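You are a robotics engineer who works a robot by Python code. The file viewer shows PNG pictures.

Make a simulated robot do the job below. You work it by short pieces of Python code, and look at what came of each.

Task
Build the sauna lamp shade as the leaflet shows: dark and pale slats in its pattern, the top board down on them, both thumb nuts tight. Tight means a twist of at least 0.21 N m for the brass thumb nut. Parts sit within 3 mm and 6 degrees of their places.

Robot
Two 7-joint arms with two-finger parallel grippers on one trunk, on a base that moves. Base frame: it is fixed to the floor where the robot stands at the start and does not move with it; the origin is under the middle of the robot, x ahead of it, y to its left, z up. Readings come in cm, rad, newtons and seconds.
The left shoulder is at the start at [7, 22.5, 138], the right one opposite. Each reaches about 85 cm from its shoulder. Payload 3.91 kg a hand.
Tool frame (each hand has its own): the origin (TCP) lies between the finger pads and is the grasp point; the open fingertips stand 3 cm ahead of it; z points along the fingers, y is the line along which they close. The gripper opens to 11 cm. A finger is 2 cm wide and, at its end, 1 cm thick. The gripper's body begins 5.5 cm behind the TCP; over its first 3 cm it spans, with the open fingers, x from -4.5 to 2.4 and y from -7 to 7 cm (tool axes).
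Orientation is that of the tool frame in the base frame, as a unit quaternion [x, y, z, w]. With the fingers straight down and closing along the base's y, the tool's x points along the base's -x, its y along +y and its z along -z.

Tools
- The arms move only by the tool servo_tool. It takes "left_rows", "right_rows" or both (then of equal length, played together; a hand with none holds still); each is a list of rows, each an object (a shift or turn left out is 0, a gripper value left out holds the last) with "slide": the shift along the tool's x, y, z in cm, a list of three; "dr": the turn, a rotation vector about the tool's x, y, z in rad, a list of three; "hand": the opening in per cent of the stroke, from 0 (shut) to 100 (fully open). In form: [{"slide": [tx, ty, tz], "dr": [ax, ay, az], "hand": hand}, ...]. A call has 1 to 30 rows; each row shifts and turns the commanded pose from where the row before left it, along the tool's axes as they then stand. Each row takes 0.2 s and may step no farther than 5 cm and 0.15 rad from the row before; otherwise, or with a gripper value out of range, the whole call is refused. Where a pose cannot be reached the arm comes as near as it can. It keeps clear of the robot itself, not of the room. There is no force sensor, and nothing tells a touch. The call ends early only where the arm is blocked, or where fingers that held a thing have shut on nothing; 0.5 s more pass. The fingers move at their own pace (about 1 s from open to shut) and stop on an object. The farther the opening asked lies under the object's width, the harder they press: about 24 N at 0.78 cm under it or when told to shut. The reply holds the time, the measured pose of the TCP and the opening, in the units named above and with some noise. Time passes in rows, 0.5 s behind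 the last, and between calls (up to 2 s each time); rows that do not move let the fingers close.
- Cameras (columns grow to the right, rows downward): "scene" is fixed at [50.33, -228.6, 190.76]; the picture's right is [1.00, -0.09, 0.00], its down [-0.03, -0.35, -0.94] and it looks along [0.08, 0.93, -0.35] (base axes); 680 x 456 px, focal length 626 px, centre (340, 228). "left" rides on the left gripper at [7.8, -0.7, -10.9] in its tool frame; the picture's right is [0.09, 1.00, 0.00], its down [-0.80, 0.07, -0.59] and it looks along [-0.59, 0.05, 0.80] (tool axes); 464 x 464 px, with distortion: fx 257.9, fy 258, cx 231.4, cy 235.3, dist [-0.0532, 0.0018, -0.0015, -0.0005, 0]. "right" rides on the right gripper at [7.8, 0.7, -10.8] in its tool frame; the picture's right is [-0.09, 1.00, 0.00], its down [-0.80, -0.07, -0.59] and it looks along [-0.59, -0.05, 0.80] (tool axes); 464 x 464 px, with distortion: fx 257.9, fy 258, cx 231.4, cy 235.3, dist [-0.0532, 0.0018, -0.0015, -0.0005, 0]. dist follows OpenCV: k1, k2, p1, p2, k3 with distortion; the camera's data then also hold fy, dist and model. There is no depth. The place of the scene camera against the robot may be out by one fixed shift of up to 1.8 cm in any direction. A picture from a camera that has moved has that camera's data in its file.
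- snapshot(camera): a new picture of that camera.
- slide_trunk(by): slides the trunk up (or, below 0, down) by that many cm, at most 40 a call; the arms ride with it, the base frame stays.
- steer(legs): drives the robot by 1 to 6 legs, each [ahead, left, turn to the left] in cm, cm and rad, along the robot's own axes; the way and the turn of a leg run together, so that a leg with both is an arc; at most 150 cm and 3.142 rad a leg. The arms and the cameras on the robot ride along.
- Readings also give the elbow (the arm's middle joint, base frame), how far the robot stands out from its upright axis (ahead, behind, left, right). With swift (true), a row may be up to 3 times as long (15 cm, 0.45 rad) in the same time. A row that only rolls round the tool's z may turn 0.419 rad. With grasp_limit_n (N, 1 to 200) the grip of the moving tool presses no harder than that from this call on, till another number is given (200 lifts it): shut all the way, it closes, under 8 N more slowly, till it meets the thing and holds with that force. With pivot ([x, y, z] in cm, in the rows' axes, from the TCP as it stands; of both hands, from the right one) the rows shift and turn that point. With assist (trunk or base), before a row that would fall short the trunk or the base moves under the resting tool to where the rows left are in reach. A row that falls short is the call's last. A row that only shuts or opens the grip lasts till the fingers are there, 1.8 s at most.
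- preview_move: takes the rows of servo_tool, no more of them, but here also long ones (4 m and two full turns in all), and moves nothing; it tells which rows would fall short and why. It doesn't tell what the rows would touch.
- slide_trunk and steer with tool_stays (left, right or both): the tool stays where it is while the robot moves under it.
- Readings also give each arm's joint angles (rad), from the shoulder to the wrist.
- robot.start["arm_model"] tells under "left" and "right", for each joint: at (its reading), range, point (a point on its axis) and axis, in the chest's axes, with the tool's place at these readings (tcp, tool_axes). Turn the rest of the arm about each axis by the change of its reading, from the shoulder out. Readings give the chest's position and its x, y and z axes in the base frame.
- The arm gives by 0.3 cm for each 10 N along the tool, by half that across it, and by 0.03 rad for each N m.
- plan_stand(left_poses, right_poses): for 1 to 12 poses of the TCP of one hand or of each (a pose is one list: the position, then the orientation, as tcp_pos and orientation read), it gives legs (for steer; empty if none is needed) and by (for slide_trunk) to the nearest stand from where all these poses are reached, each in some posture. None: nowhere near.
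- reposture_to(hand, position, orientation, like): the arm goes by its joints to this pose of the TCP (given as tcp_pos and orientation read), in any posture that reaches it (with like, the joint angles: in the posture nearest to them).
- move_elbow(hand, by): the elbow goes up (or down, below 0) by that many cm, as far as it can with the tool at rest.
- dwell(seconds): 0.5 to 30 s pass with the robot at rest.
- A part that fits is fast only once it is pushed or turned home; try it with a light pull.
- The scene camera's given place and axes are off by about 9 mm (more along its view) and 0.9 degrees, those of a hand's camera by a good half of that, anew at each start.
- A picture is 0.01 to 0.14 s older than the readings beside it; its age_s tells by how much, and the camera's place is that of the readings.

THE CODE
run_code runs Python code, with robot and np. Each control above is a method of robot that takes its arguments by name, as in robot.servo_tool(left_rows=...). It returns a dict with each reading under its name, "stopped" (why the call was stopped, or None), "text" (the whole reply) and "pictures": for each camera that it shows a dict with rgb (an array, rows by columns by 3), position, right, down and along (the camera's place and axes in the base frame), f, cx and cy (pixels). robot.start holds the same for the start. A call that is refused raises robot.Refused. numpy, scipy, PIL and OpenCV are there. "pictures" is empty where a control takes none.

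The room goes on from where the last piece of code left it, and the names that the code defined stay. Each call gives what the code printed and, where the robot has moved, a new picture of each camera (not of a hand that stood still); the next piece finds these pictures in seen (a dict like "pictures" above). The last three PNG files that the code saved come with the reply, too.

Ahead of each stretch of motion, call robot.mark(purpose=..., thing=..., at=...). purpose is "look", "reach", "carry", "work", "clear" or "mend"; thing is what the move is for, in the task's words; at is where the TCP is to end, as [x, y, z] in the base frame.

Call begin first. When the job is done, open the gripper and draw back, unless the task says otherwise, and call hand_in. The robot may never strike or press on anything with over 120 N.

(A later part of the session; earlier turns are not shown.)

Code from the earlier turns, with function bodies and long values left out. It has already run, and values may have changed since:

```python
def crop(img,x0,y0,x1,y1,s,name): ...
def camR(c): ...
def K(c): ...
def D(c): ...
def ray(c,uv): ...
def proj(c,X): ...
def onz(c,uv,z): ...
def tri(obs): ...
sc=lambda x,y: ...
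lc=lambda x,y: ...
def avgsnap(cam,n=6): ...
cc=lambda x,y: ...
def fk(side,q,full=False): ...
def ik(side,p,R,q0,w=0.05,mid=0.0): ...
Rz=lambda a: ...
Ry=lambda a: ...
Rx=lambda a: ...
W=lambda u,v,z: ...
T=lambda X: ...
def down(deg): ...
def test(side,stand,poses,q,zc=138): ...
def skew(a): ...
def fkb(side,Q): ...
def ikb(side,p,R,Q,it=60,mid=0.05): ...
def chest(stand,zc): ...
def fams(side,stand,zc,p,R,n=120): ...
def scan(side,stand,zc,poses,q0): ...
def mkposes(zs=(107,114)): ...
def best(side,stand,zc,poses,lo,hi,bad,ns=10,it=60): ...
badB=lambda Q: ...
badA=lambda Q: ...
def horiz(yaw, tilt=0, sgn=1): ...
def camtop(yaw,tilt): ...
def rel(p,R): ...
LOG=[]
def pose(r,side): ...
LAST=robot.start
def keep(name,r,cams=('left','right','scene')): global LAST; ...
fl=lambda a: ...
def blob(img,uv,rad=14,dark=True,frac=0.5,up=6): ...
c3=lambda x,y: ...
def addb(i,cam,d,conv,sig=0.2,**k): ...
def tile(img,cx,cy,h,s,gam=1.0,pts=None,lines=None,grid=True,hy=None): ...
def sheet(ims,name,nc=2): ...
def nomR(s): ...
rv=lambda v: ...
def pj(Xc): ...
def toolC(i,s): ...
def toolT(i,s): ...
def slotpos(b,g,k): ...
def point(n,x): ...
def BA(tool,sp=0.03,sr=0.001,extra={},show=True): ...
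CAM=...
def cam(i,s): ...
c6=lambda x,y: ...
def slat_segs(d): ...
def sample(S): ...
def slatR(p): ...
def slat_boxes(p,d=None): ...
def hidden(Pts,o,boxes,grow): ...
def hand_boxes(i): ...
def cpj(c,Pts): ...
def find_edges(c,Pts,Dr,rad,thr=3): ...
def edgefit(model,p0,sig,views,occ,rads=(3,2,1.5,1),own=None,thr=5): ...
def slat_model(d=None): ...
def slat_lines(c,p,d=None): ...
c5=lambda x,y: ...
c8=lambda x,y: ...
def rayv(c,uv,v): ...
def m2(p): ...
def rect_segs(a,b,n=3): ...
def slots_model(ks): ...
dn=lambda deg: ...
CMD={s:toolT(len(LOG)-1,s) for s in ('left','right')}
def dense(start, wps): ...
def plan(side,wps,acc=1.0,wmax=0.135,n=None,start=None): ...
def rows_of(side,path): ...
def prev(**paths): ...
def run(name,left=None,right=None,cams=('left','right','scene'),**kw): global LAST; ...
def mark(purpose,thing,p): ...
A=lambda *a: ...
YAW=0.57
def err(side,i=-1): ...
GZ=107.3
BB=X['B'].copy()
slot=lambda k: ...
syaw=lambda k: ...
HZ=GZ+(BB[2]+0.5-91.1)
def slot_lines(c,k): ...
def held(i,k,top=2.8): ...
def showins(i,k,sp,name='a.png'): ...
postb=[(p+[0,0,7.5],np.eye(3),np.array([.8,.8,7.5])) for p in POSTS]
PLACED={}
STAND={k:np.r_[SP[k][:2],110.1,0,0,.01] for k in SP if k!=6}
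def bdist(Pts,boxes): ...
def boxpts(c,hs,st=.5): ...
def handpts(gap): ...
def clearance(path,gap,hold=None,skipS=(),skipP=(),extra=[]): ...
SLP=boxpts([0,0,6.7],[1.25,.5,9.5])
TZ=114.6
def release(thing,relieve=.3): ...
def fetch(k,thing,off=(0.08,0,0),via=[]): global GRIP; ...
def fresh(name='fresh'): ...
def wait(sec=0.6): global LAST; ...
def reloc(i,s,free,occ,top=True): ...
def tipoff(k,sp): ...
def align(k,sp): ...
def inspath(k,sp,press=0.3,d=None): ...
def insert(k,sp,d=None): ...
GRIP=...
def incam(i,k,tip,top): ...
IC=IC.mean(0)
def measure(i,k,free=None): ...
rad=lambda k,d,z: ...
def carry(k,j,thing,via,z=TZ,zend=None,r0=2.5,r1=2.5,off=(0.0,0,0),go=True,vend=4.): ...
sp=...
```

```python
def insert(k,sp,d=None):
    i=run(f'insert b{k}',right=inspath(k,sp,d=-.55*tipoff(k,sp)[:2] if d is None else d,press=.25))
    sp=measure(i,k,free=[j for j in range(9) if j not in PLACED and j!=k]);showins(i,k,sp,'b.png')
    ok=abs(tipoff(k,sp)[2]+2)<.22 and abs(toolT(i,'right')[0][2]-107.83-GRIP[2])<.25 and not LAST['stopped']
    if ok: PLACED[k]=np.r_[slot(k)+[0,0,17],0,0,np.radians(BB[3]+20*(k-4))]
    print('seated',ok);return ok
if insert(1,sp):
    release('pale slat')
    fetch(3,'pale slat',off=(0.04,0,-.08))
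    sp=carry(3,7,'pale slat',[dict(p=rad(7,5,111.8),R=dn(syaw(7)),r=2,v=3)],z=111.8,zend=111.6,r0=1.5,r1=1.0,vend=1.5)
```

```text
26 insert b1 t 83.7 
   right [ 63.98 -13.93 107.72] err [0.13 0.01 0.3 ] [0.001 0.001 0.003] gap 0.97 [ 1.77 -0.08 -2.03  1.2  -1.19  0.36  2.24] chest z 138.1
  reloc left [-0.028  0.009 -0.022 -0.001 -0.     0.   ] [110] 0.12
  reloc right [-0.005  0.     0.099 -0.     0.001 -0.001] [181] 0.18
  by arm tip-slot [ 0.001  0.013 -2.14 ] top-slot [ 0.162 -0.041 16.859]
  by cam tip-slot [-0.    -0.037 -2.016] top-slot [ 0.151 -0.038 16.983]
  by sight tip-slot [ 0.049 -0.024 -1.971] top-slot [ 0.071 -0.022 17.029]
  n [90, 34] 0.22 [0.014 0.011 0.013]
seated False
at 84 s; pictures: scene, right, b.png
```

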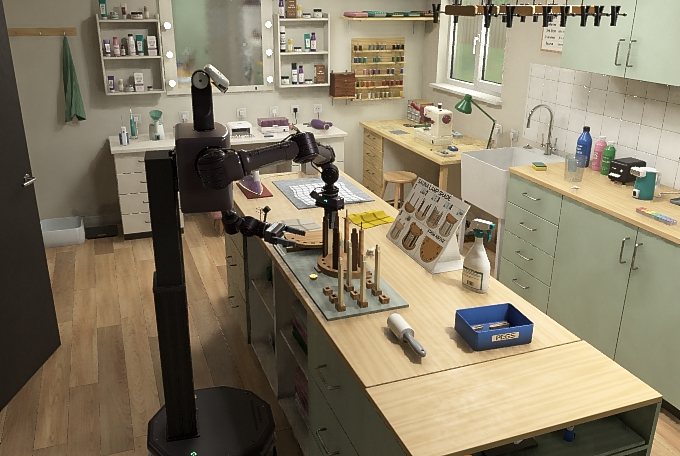

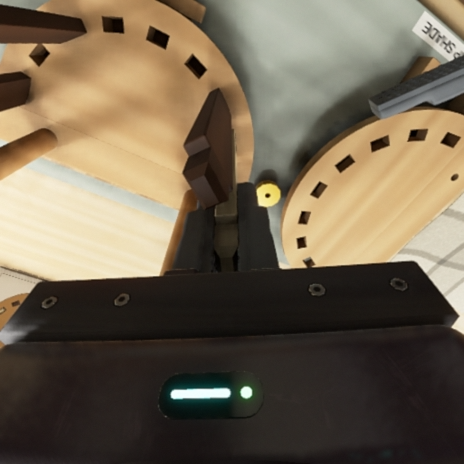

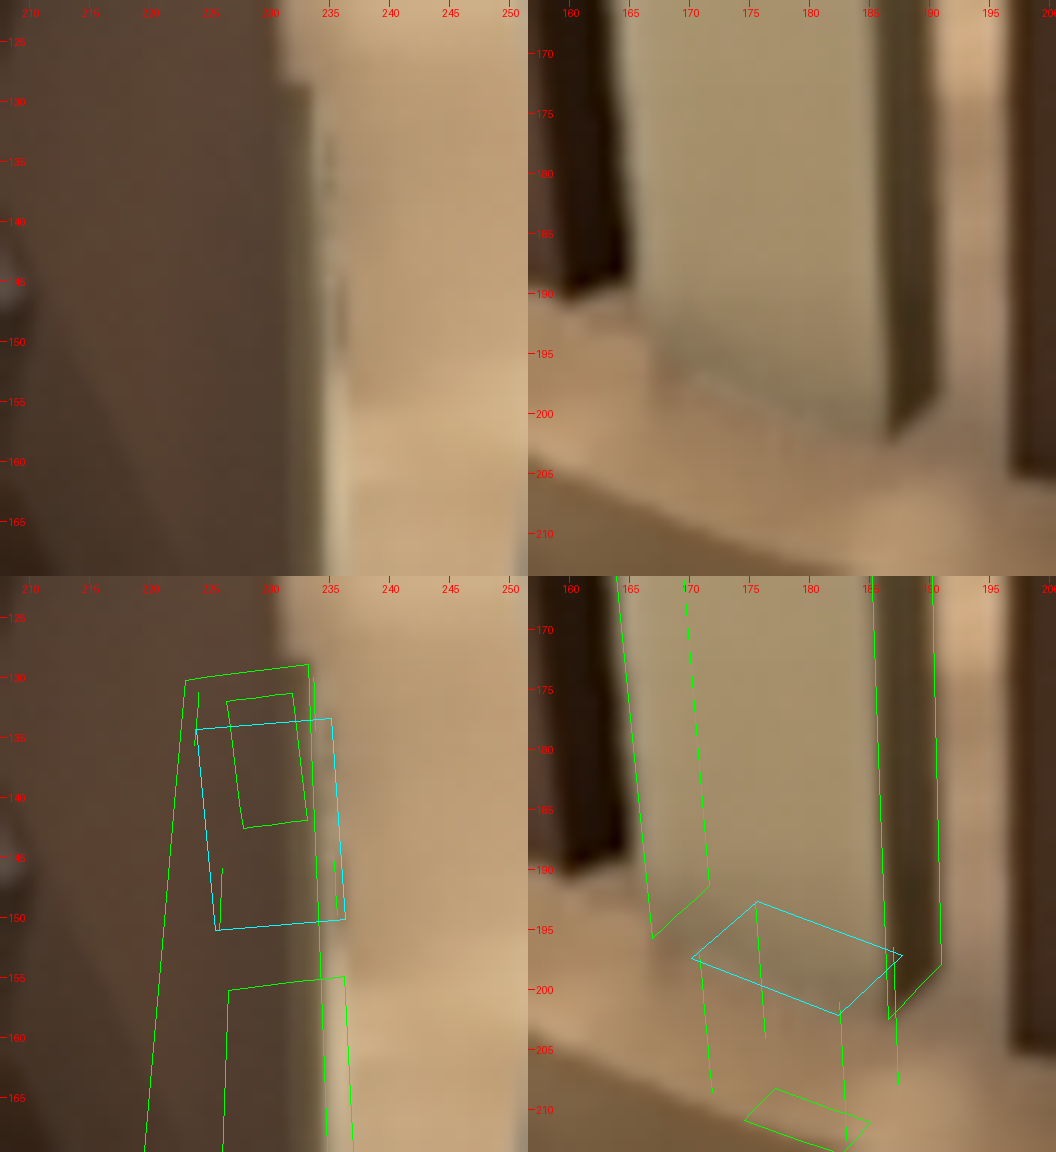

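```python
PLACED[1]=np.r_[slot(1)+[0,0,17],0,0,np.radians(BB[3]-60)]
def insert(k,sp,d=None):
    i=run(f'insert b{k}',right=inspath(k,sp,d=-.55*tipoff(k,sp)[:2] if d is None else d,press=.25))
    sp=measure(i,k,free=[j for j in range(9) if j not in PLACED and j!=k]);showins(i,k,sp,'b.png')
    ok=abs(tipoff(k,sp)[2]+2)<.22 and abs(toolT(i,'right')[0][2]-107.83)<.27 and not LAST['stopped']
    if ok: PLACED[k]=np.r_[slot(k)+[0,0,17],0,0,np.radians(BB[3]+20*(k-4))]
    print('seated',ok);return ok
release('pale slat')
fetch(3,'pale slat',off=(0.04,0,0))
sp=carry(3,7,'pale slat',[dict(p=rad(7,5,111.8),R=dn(syaw(7)),r=2,v=3)],z=111.8,zend=111.6,r0=1.5,r1=1.0,vend=1.5)
```

```text
27 release t 86.0 
   right [ 63.77 -13.93 114.72] err [-0.08  0.01  0.12] [-0.004 -0.006  0.003] gap 3.54 [ 1.95 -0.07 -2.02  1.28 -1.22  0.49  2.28] chest z 138.17
clearance [1.  1.  1.  2.8 1.2 1.2 1.8 2.8 2.1 1.3 1.2 1.2 1.2 1.2]
preview {'right': 16} every row is in reach
28 grip s3 t 90.6 
   right [ 61.42 -42.39 107.49] err [-0.07 -0.04  0.19] [-0.004 -0.001  0.002] gap 1.0 [ 1.89  0.68 -2.17  1.62 -1.16  0.22  0.8 ] chest z 138.11
  slat in hand [-0.041 -0.035  0.19 ]
clearance [4.8 6.2 7.3 7.  6.8 6.5 6.  5.5 5.2 4.8 4.2 3.8 3.5 2.4 1.5 1.1 0.8 0.8]
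preview {'right': 19} every row is in reach
29 hover b7 t 95.5 
   right [ 64.02 -31.08 110.35] err [-0.01  0.14 -0.01] [-0.001 -0.002 -0.004] gap 1.0 [ 1.95  0.36 -2.18  1.54 -1.11  0.36  0.  ] chest z 138.09
  reloc left [-0.035 -0.041 -0.026 -0.001 -0.    -0.002] [111] 0.12
  reloc right [ 0.009 -0.026 -0.011 -0.    -0.    -0.   ] [30] 0.11
  by arm tip-slot [0.032 0.117 0.49 ] top-slot [-0.003  0.131 19.489]
  by cam tip-slot [0.041 0.015 0.541] top-slot [-0.024 -0.017 19.541]
  by sight tip-slot [ 0.201 -0.104  0.583] top-slot [-0.002 -0.052 19.582]
  n [61, 55] 0.25 [0.013 0.013 0.017]
at 96 s; pictures: scene, right, a.png
```

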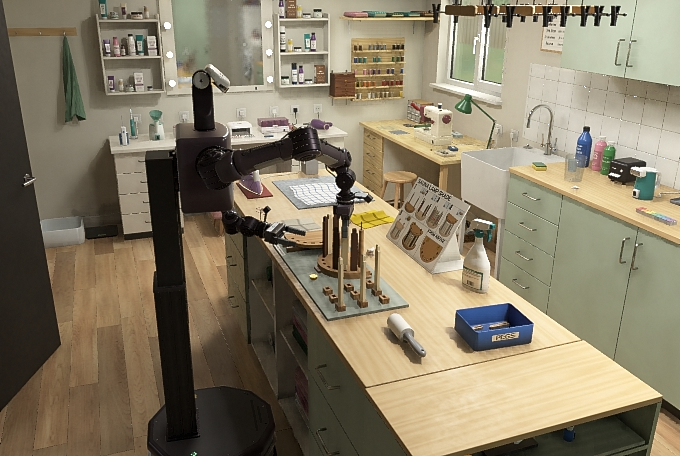

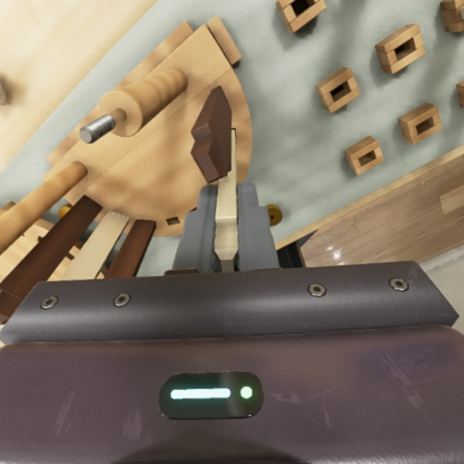

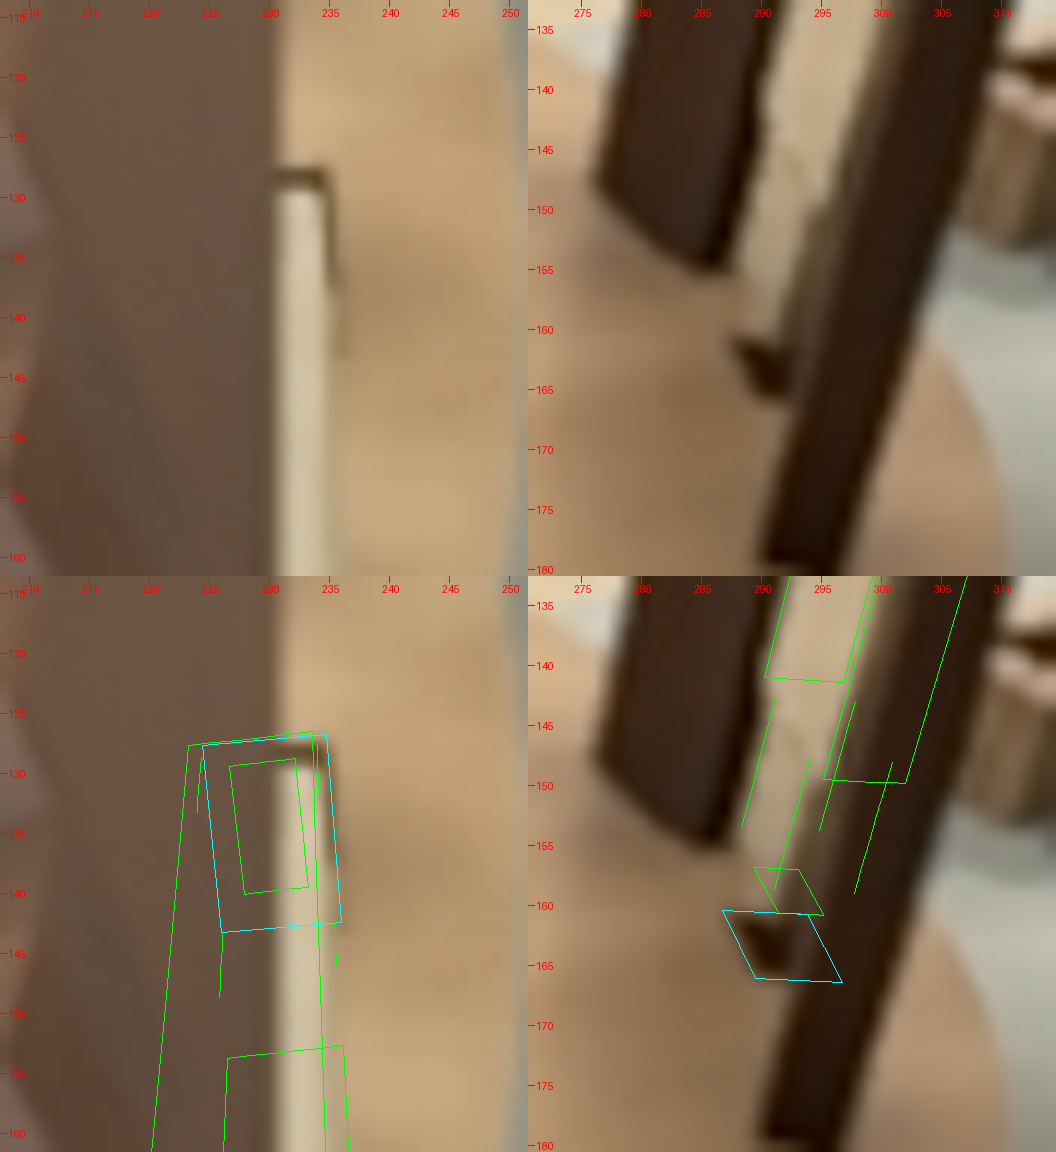

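```python
def bycam(k,i=None):
    i=len(LOG)-1 if i is None else i
    o,R=CAM[(i,'right')];tip=o+R@IC[:3];top=o+R@IC[3:];z=(top-tip)/19;return np.r_[top,-z[1],z[0],np.radians(BB[3]+20*(k-4))]
if insert(7,bycam(7)):
    release('pale slat')
    fetch(7,'pale slat',off=(0.04,0,0))
    sp=carry(7,3,'pale slat',[dict(p=A(54,-31,112),R=dn(syaw(3)),r=7)],z=112,zend=111.8,r0=1.8,r1=1.2,vend=3)
```

```text
30 insert b7 t 96.8 
   right [ 64.06 -31.1  107.79] err [0.03 0.11 0.22] [-0.002 -0.003 -0.004] gap 1.0 [ 1.9   0.35 -2.19  1.52 -1.08  0.32 -0.  ] chest z 138.09
  reloc left [-0.027 -0.072 -0.033  0.    -0.    -0.001] [104] 0.12
  reloc right [ 0.034 -0.015  0.002  0.    -0.001  0.   ] [26] 0.12
  by arm tip-slot [ 0.068  0.074 -2.07 ] top-slot [ 0.048  0.123 16.929]
  by cam tip-slot [ 0.054 -0.019 -2.012] top-slot [-0.006 -0.032 16.988]
  by sight tip-slot [ 0.305 -0.24  -2.002] top-slot [-0.019 -0.036 16.994]
  n [55, 49] 0.24 [0.016 0.014 0.023]
seated True
31 release t 99.3 
   right [ 63.99 -31.16 114.5 ] err [-0.05  0.05 -0.1 ] [-0.002 -0.003 -0.002] gap 3.55 [ 2.04  0.37 -2.16  1.56 -1.17  0.43 -0.01] chest z 137.88
clearance [1.1 1.  1.  1.3 3.1 5.3 3.5 2.1 1.9 1.3 1.2 1.2 1.2 1.2]
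preview {'right': 16} every row is in reach
32 grip s7 t 103.9 
   right [ 69.42 -48.58 107.32] err [-0.18  0.01  0.02] [ 0.001 -0.004  0.002] gap 0.96 [ 1.79  0.54 -2.2   1.13 -1.17  0.38  0.49] chest z 138.2
  slat in hand [ 0.007 -0.14   0.021]
clearance [5.  6.4 7.5 8.6 6.9 5.4 4.3 3.1 2.6 2.8 3.3 1.8 0.9 0.9]
preview {'right': 15} every row is in reach
33 hover b3 t 107.9 
   right [ 59.37 -19.25 110.39] err [-0.12 -0.08  0.03] [-0.001 -0.003  0.002] gap 0.96 [ 1.84  0.18 -1.94  1.58 -1.24  0.25  1.63] chest z 138.01
  reloc left [-0.054 -0.005 -0.076 -0.     0.001  0.   ] [97] 0.12
  reloc right [ 0.025 -0.014 -0.015  0.    -0.     0.003] [48] 0.24
  by arm tip-slot [-0.08  -0.087  0.53 ] top-slot [-0.132 -0.071 19.529]
  by cam tip-slot [ 0.087 -0.075  0.575] top-slot [-0.029 -0.048 19.574]
  by sight tip-slot [ 0.073 -0.064  0.479] top-slot [-0.038 -0.034 19.479]
  n [87, 77] 0.35 [0.013 0.018 0.028]
at 108 s; pictures: scene, right, b.png, a.png
```

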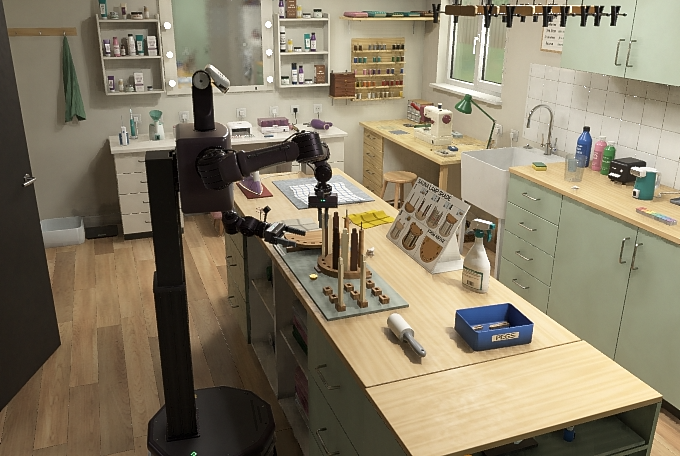

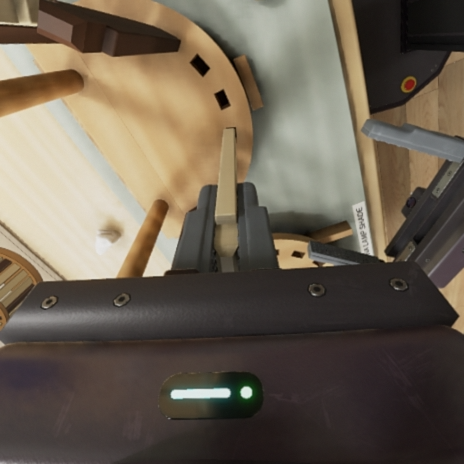

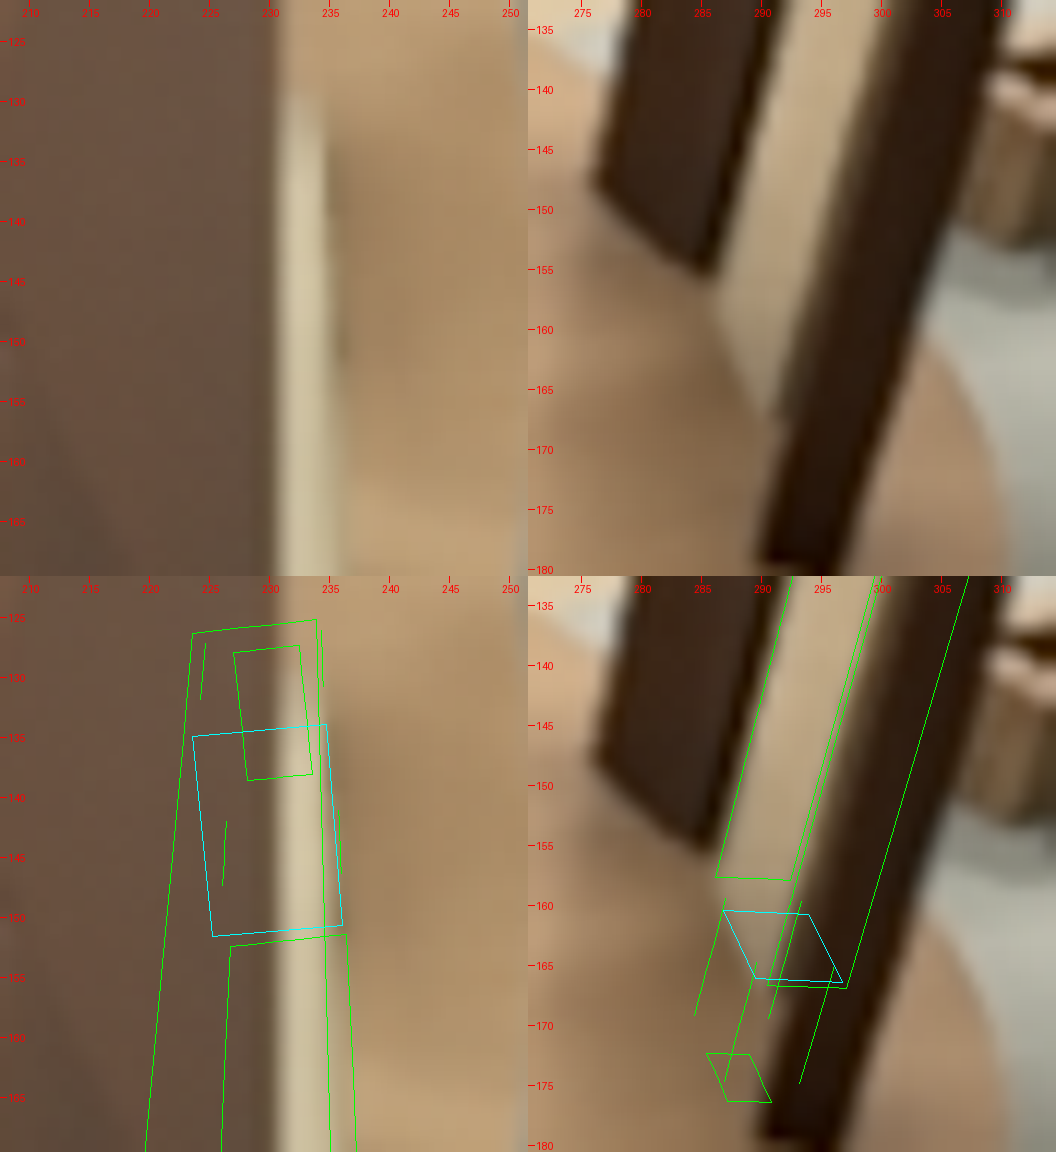

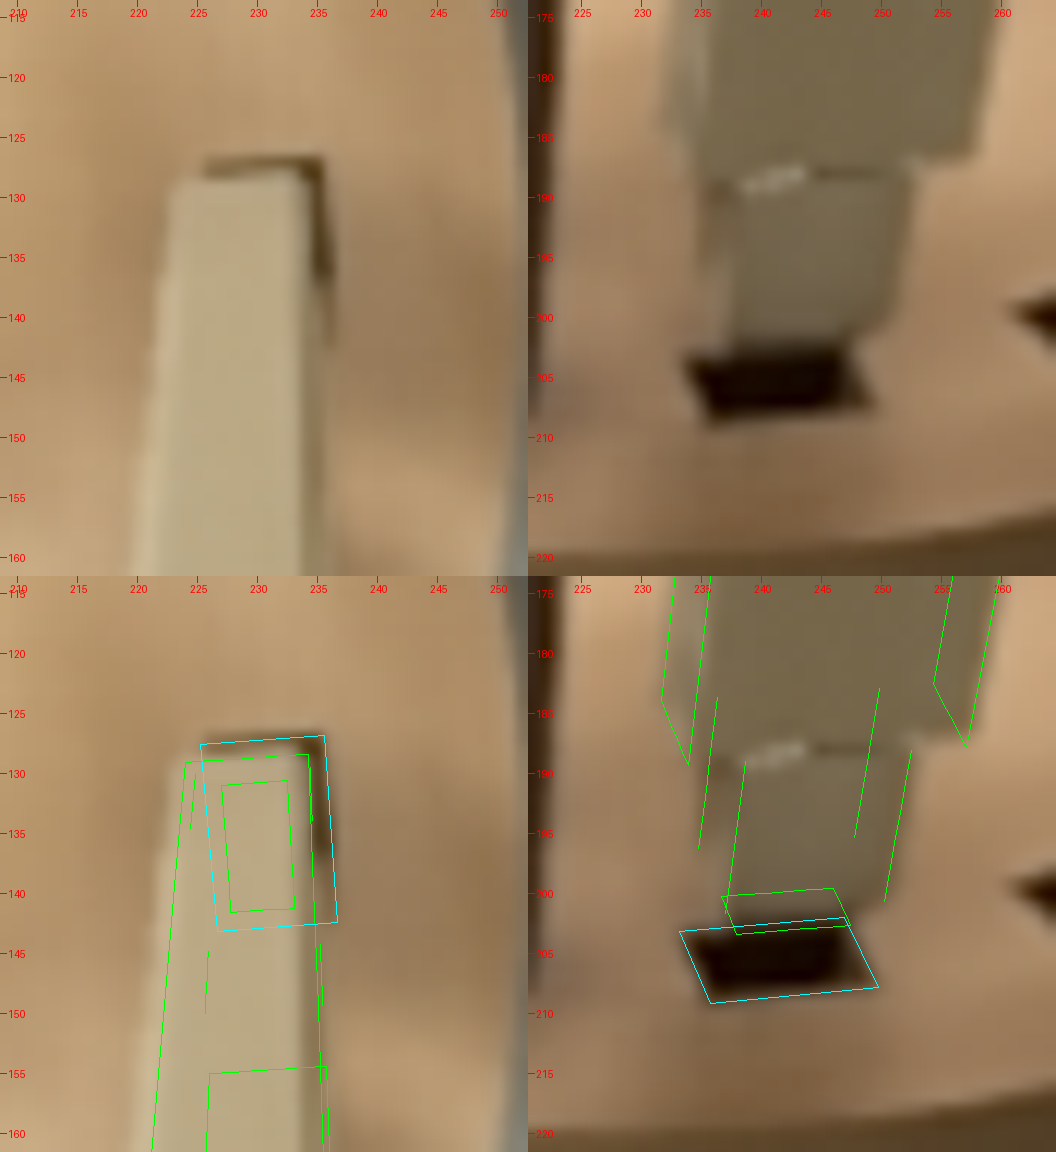

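```python
if insert(3,bycam(3),d=A(-.09,.06)):
    release('pale slat')
    fetch(5,'pale slat',off=(0.04,0,0))
    sp=carry(5,4,'pale slat',[dict(p=A(54.3,-31,112),R=dn(syaw(4)),r=6)],z=112,zend=111.8,r0=1.8,r1=1.2,vend=3)
```

```text
34 insert b3 t 109.5 
   right [ 59.41 -19.17 107.81] err [-0.06 -0.04  0.27] [-0.003 -0.005  0.002] gap 0.96 [ 1.79  0.15 -1.98  1.55 -1.2   0.23  1.62] chest z 138.1
  reloc left [-0.032 -0.011  0.038 -0.001 -0.     0.   ] [88] 0.11
  reloc right [ 0.006 -0.006 -0.044 -0.     0.     0.   ] [32] 0.25
  by arm tip-slot [-0.076 -0.018 -2.05 ] top-slot [-0.093  0.016 16.949]
  by cam tip-slot [ 0.073  0.032 -2.011] top-slot [-0.003  0.082 16.989]
  by sight tip-slot [ 0.113 -0.033 -2.082] top-slot [ 0.041  0.068 16.918]
  n [82, 77] 0.28 [0.011 0.012 0.015]
seated True
35 release t 111.8 
   right [ 59.51 -19.11 114.77] err [0.04 0.02 0.17] [-0.002 -0.002  0.003] gap 3.56 [ 1.96  0.17 -1.96  1.6  -1.24  0.38  1.66] chest z 138.09
clearance [1.1 1.3 1.  1.  1.1 3.8 7.3 6.9 3.6 2.2 1.4 1.2 1.2 1.2 1.2]
preview {'right': 17} every row is in reach
36 grip s5 t 116.8 
   right [ 61.55 -55.26 107.53] err [-0.08 -0.04  0.23] [ 0.002  0.001 -0.   ] gap 0.97 [ 1.91  0.87 -2.24  1.45 -1.18  0.26  0.45] chest z 137.99
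  slat in hand [-0.039 -0.041  0.23 ]
clearance [3.6 5.2 5.1 5.3 6.9 8.1 7.  5.  3.4 2.5 2.1 1.7 0.9 0.9]
preview {'right': 15} every row is in reach
37 hover b4 t 120.8 
   right [ 58.91 -22.65 110.46] err [-0.02 -0.03  0.1 ] [ 0.001 -0.002 -0.003] gap 0.97 [ 1.87  0.27 -1.99  1.67 -1.21  0.25  1.27] chest z 138.14
  reloc left [-0.035  0.016 -0.043 -0.     0.001  0.001] [83] 0.12
  reloc right [-0.038 -0.013 -0.025 -0.     0.001  0.   ] [16] 0.24
  by arm tip-slot [ 0.008 -0.026  0.6  ] top-slot [-0.022 -0.049 19.599]
  by cam tip-slot [ 0.114 -0.026  0.676] top-slot [ 0.037 -0.051 19.676]
  by sight tip-slot [0.089 0.021 0.74 ] top-slot [ 0.031 -0.081 19.74 ]
  n [39, 76] 0.22 [0.009 0.024 0.042]
at 121 s; pictures: scene, right, b.png, a.png
```

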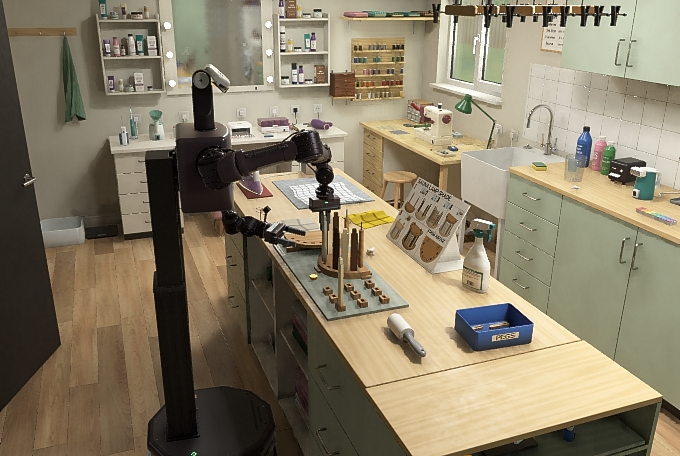

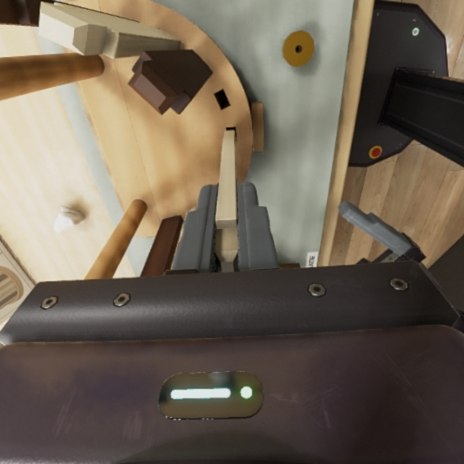

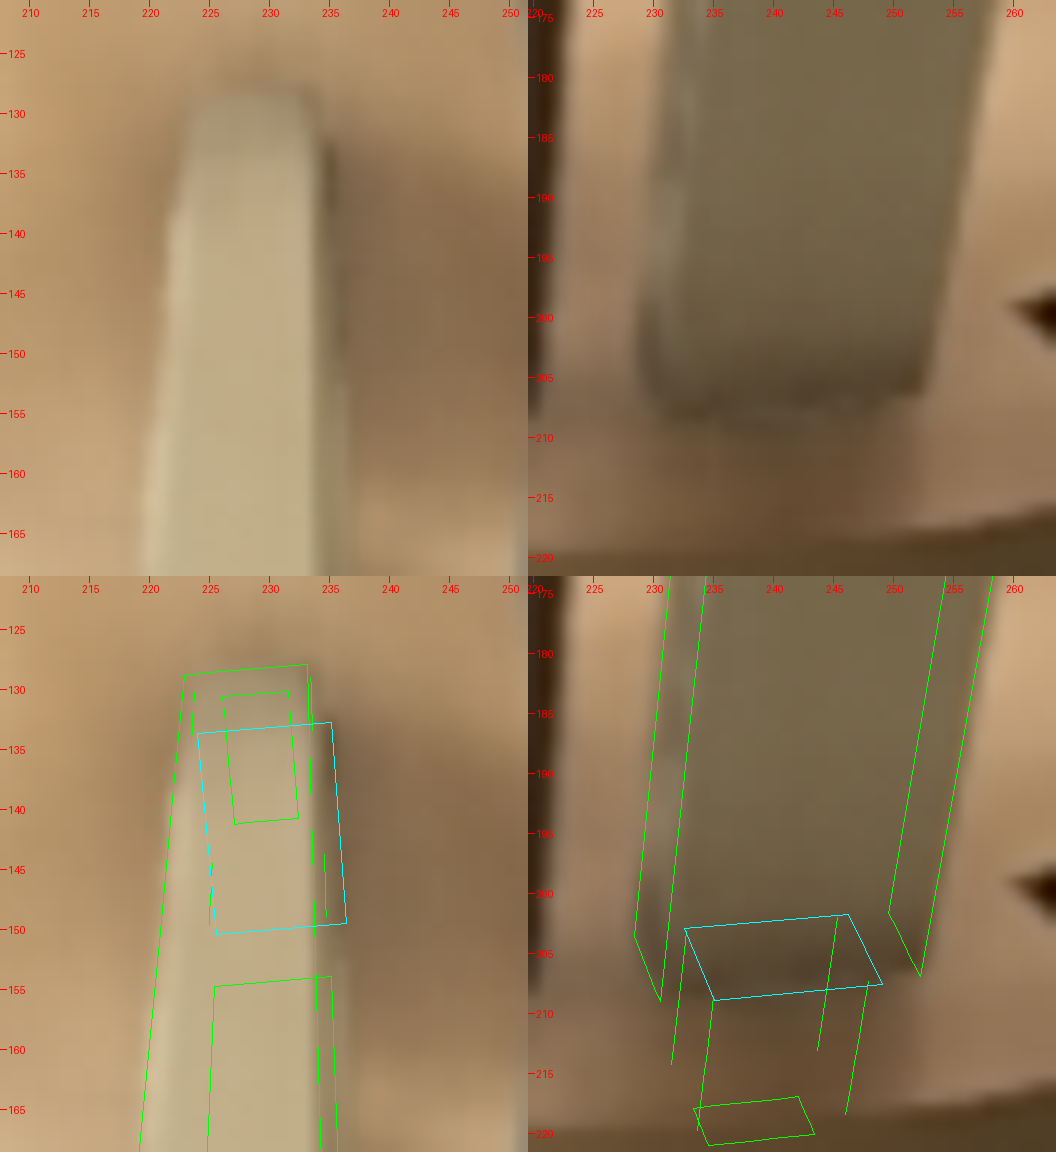

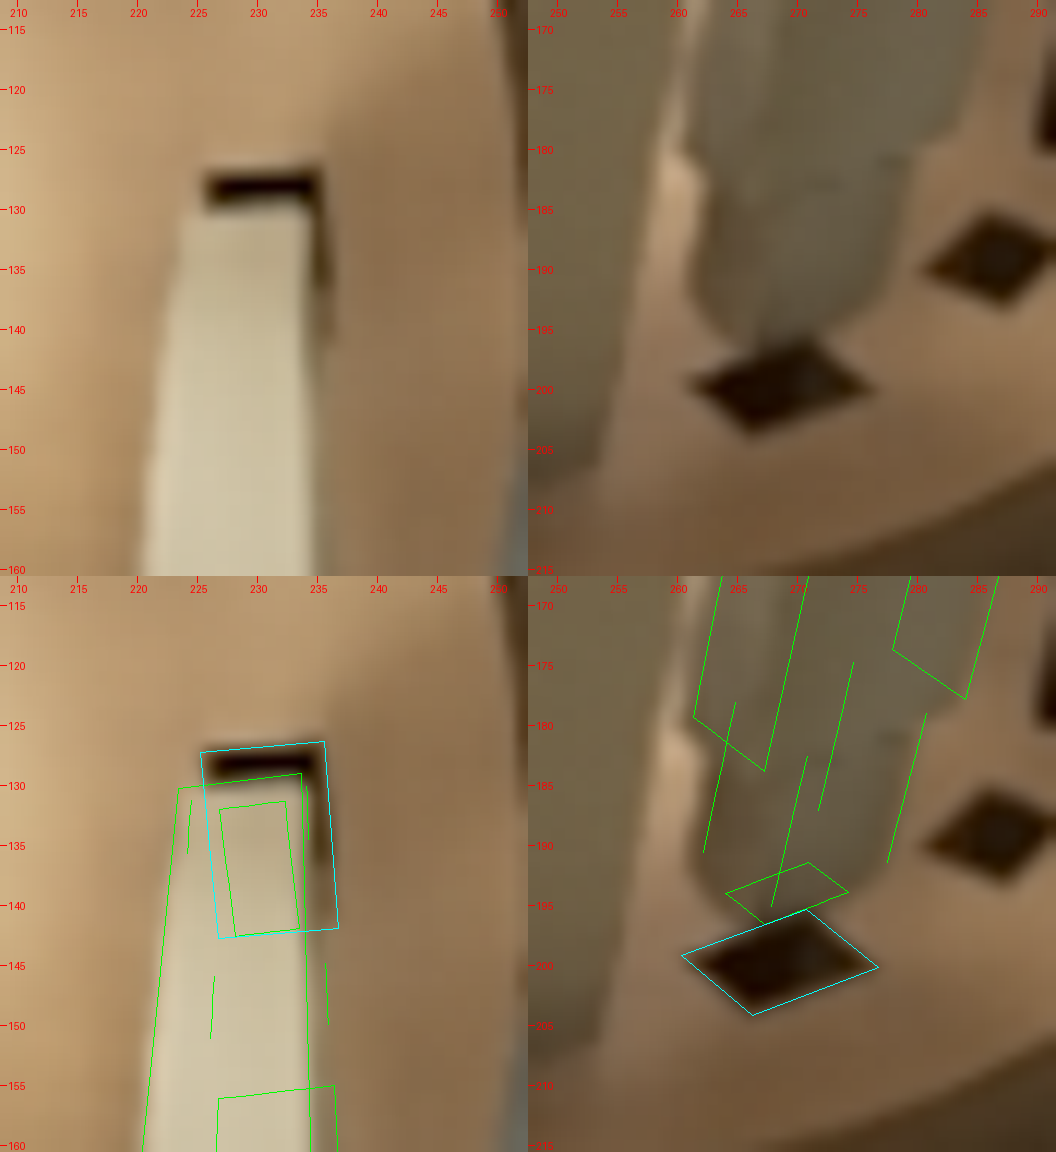

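```python
if insert(4,bycam(4),d=A(-.075,-.015)):
    release('pale slat')
    g=np.r_[STAND[2][:2],GZ]
    path=plan('right',[dict(p=np.r_[g[0],-47,TZ],R=dn(90+YAW),r=4),dict(p=g,v=2.5)]);cl=clearance(path,3.5);path.append((path[-1][0],path[-1][1],0.))
    assert cl>.55 and prev(right=path)
    mark('reach','pale slat',g);i=run('grip s2',right=path);assert not LAST['stopped'] and .8<LAST['right_finger_gap']<1.15
    p,R=toolT(i,'right');GRIP=R.T@(g-p);print(GRIP)
    sp=carry(2,5,'pale slat',[dict(p=rad(5,5.5,111.8),R=dn(syaw(5)),r=2.5)],z=111.8,zend=111.6,r0=1.6,r1=1.0,vend=1.5,off=(-.05,0,0))
```

```text
38 insert b4 t 122.3 
   right [ 58.9  -22.69 107.84] err [ 0.01 -0.07  0.41] [-0.001 -0.004 -0.003] gap 0.97 [ 1.83  0.26 -2.03  1.65 -1.16  0.22  1.27] chest z 138.11
  reloc left [-0.017 -0.007 -0.    -0.    -0.    -0.001] [63] 0.09
  reloc right [ 0.046 -0.01  -0.029 -0.    -0.001 -0.   ] [16] 0.24
  by arm tip-slot [-0.009 -0.11  -2.02 ] top-slot [-0.032 -0.08  16.979]
  by cam tip-slot [ 0.038 -0.11  -2.012] top-slot [-0.054 -0.082 16.988]
  by sight tip-slot [ 0.03  -0.178 -1.996] top-slot [-0.037 -0.109 17.004]
  n [26, 75] 0.19 [0.01  0.014 0.013]
seated True
39 release t 124.8 
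   right [ 58.99 -22.37 114.79] err [0.09 0.25 0.19] [ 0.001 -0.002 -0.001] gap 3.53 [ 1.98  0.27 -1.98  1.69 -1.23  0.36  1.28] chest z 138.05
clearance [1.2 1.2 0.9 1.4 4.2 7.5 9.6 7.1 4.9 2.9 1.5 1.3 1.3 1.3]
preview {'right': 16} every row is in reach
40 grip s2 t 129.4 
   right [ 53.49 -55.29 107.17] err [-0.01  0.01 -0.13] [-0.004  0.002 -0.002] gap 0.96 [ 2.01  1.12 -2.28  1.78 -1.24  0.12  0.5 ] chest z 138.07
[ 0.01  -0.007 -0.13 ]
clearance [19.2 19.4 16.5 13.  10.   7.8  6.7  5.1  4.2  3.4  2.5  1.6  1.1  0.8  0.8]
preview {'right': 16} every row is in reach
41 hover b5 t 133.7 
   right [ 59.62 -25.97 110.26] err [ 0.1   0.04 -0.1 ] [-0.003 -0.003  0.002] gap 0.96 [ 1.89  0.35 -2.02  1.69 -1.2   0.25  0.85] chest z 138.13
  reloc left [-0.062 -0.115 -0.072  0.     0.    -0.001] [62] 0.12
  reloc right [0. 0. 0. 0. 0. 0.] [0] 0.0
  by arm tip-slot [0.101 0.    0.4  ] top-slot [ 0.045  0.051 19.399]
  by cam tip-slot [0.055 0.051 0.544] top-slot [-0.054  0.075 19.543]
  by sight tip-slot [-0.105  0.408  0.754] top-slot [-0.006  0.22  19.753]
  n [58, 38] 0.16 [0.022 0.031 0.044]
at 134 s; pictures: scene, right, b.png, a.png
```

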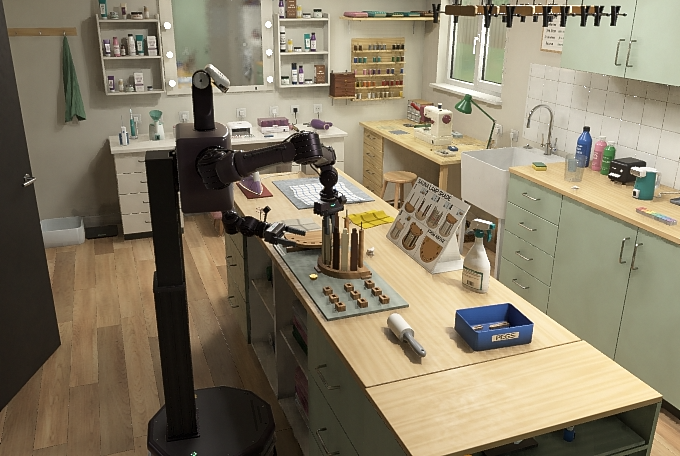

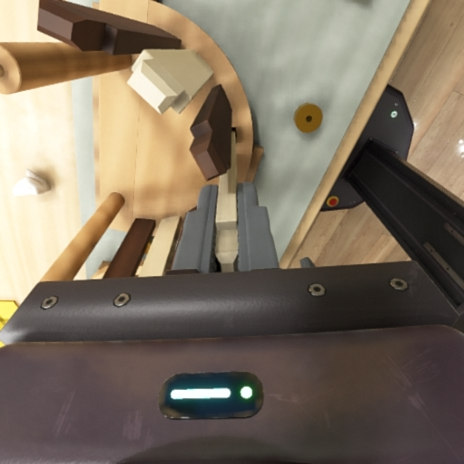

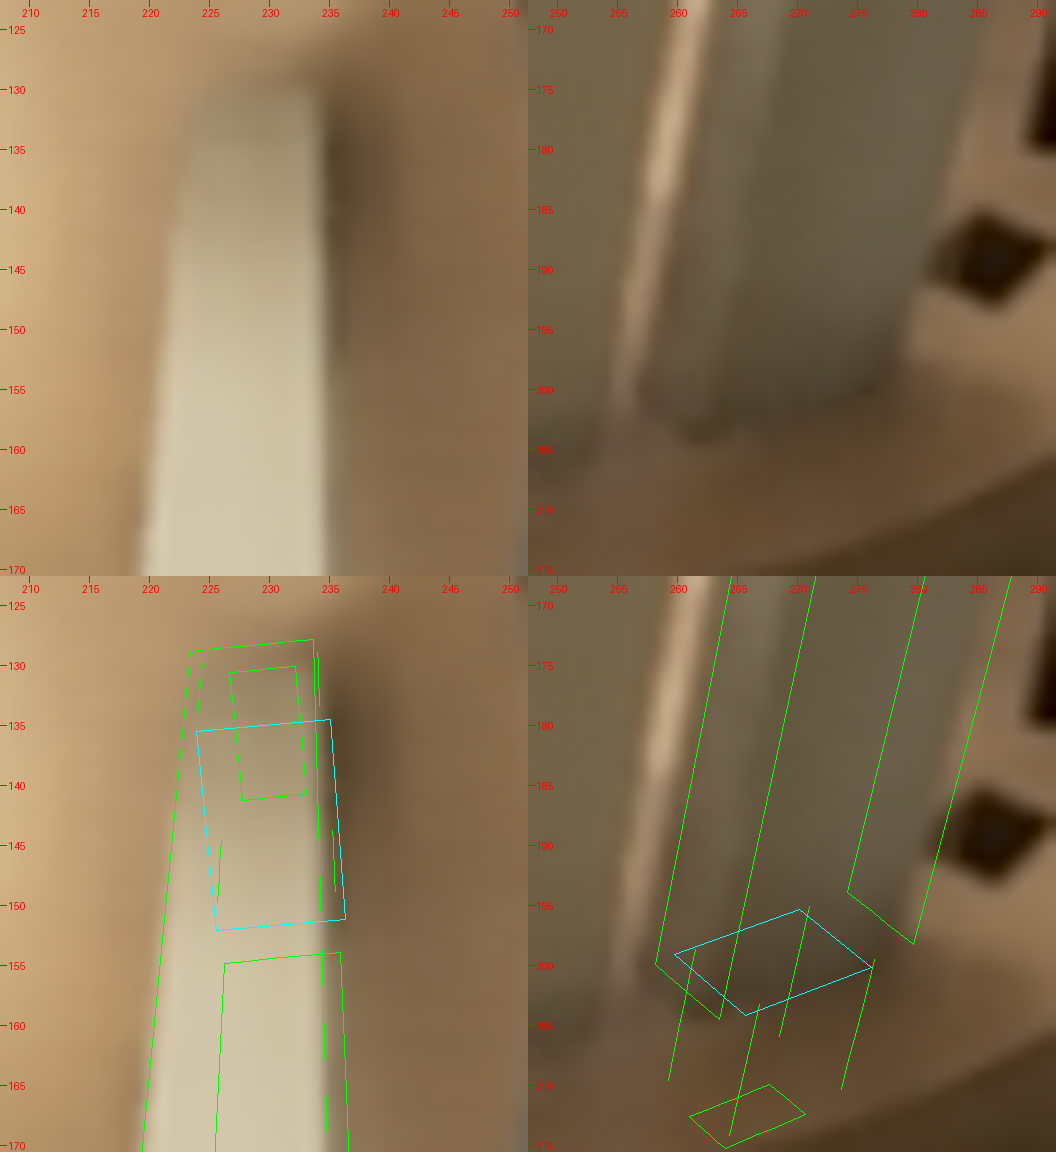

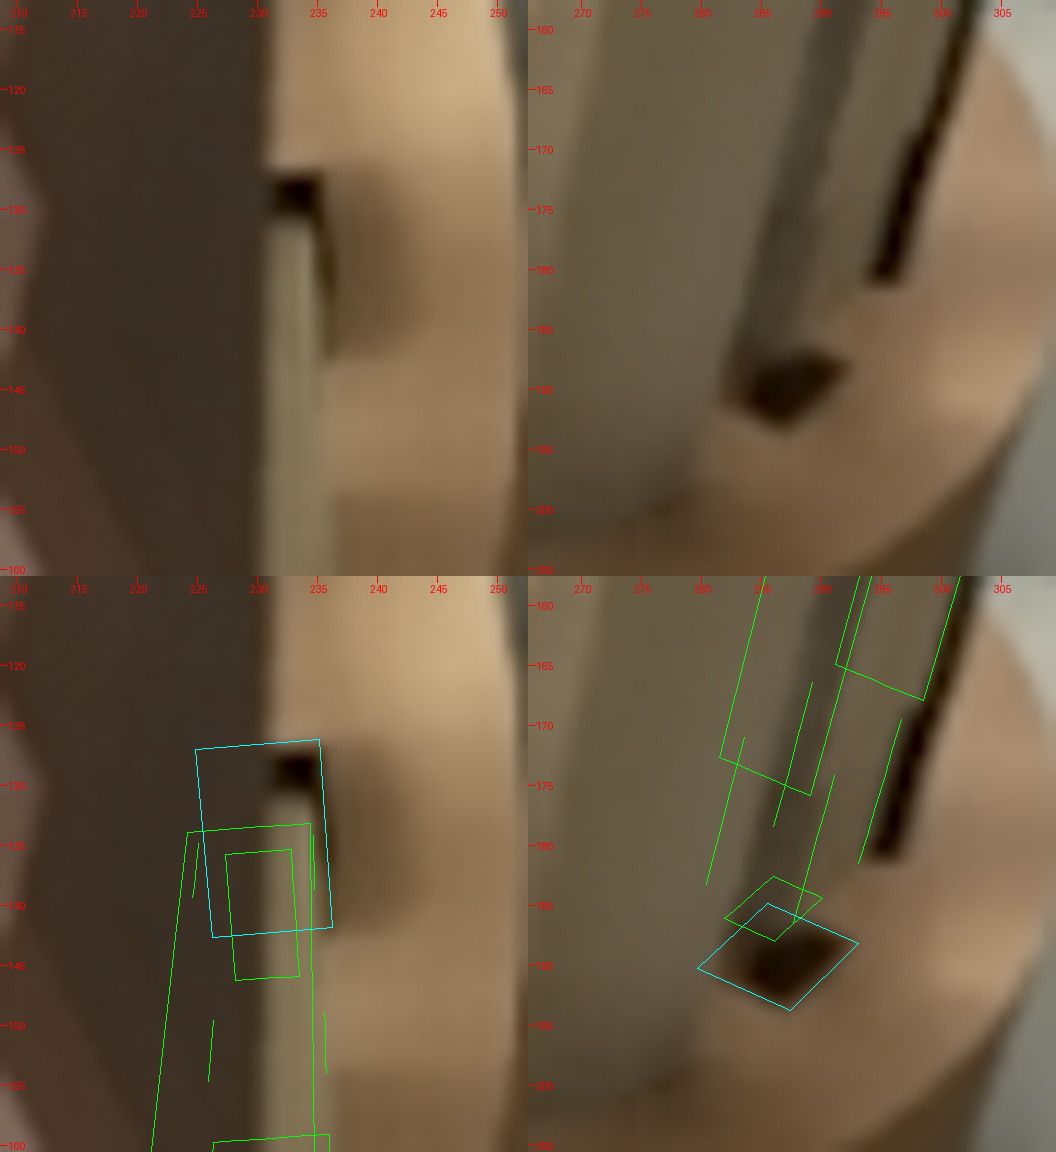

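```python
i=run('insert b5',right=inspath(5,bycam(5),d=A(-.04,-.13),press=.25))
sp=measure(i,5,free=[]);showins(i,5,np.r_[slot(5)+[0,0,17],0,0,np.radians(BB[3]+20)],'b.png')
crop(LOG[i]['pics']['left']['rgb'],0,0,464,280,3,'a.png')
```

```text
42 insert b5 t 135.2 
   right [ 59.54 -26.13 107.85] err [0.01 0.03 0.28] [-0.003 -0.006  0.002] gap 0.96 [ 1.84  0.35 -2.04  1.67 -1.17  0.2   0.84] chest z 138.13
  reloc left [-0.07  -0.094 -0.051  0.    -0.    -0.002] [56] 0.12
  reloc right [0. 0. 0. 0. 0. 0.] [0] 0.0
  by arm tip-slot [ 0.018 -0.153 -2.01 ] top-slot [-0.038 -0.102 16.989]
  by cam tip-slot [ 0.064 -0.114 -2.025] top-slot [-0.045 -0.09  16.975]
  by sight tip-slot [ 0.069 -0.243 -2.017] top-slot [ 0.009 -0.037 16.982]
  n [56, 50] 0.22 [0.011 0.017 0.012]
at 135 s; pictures: scene, right, b.png, a.png
```

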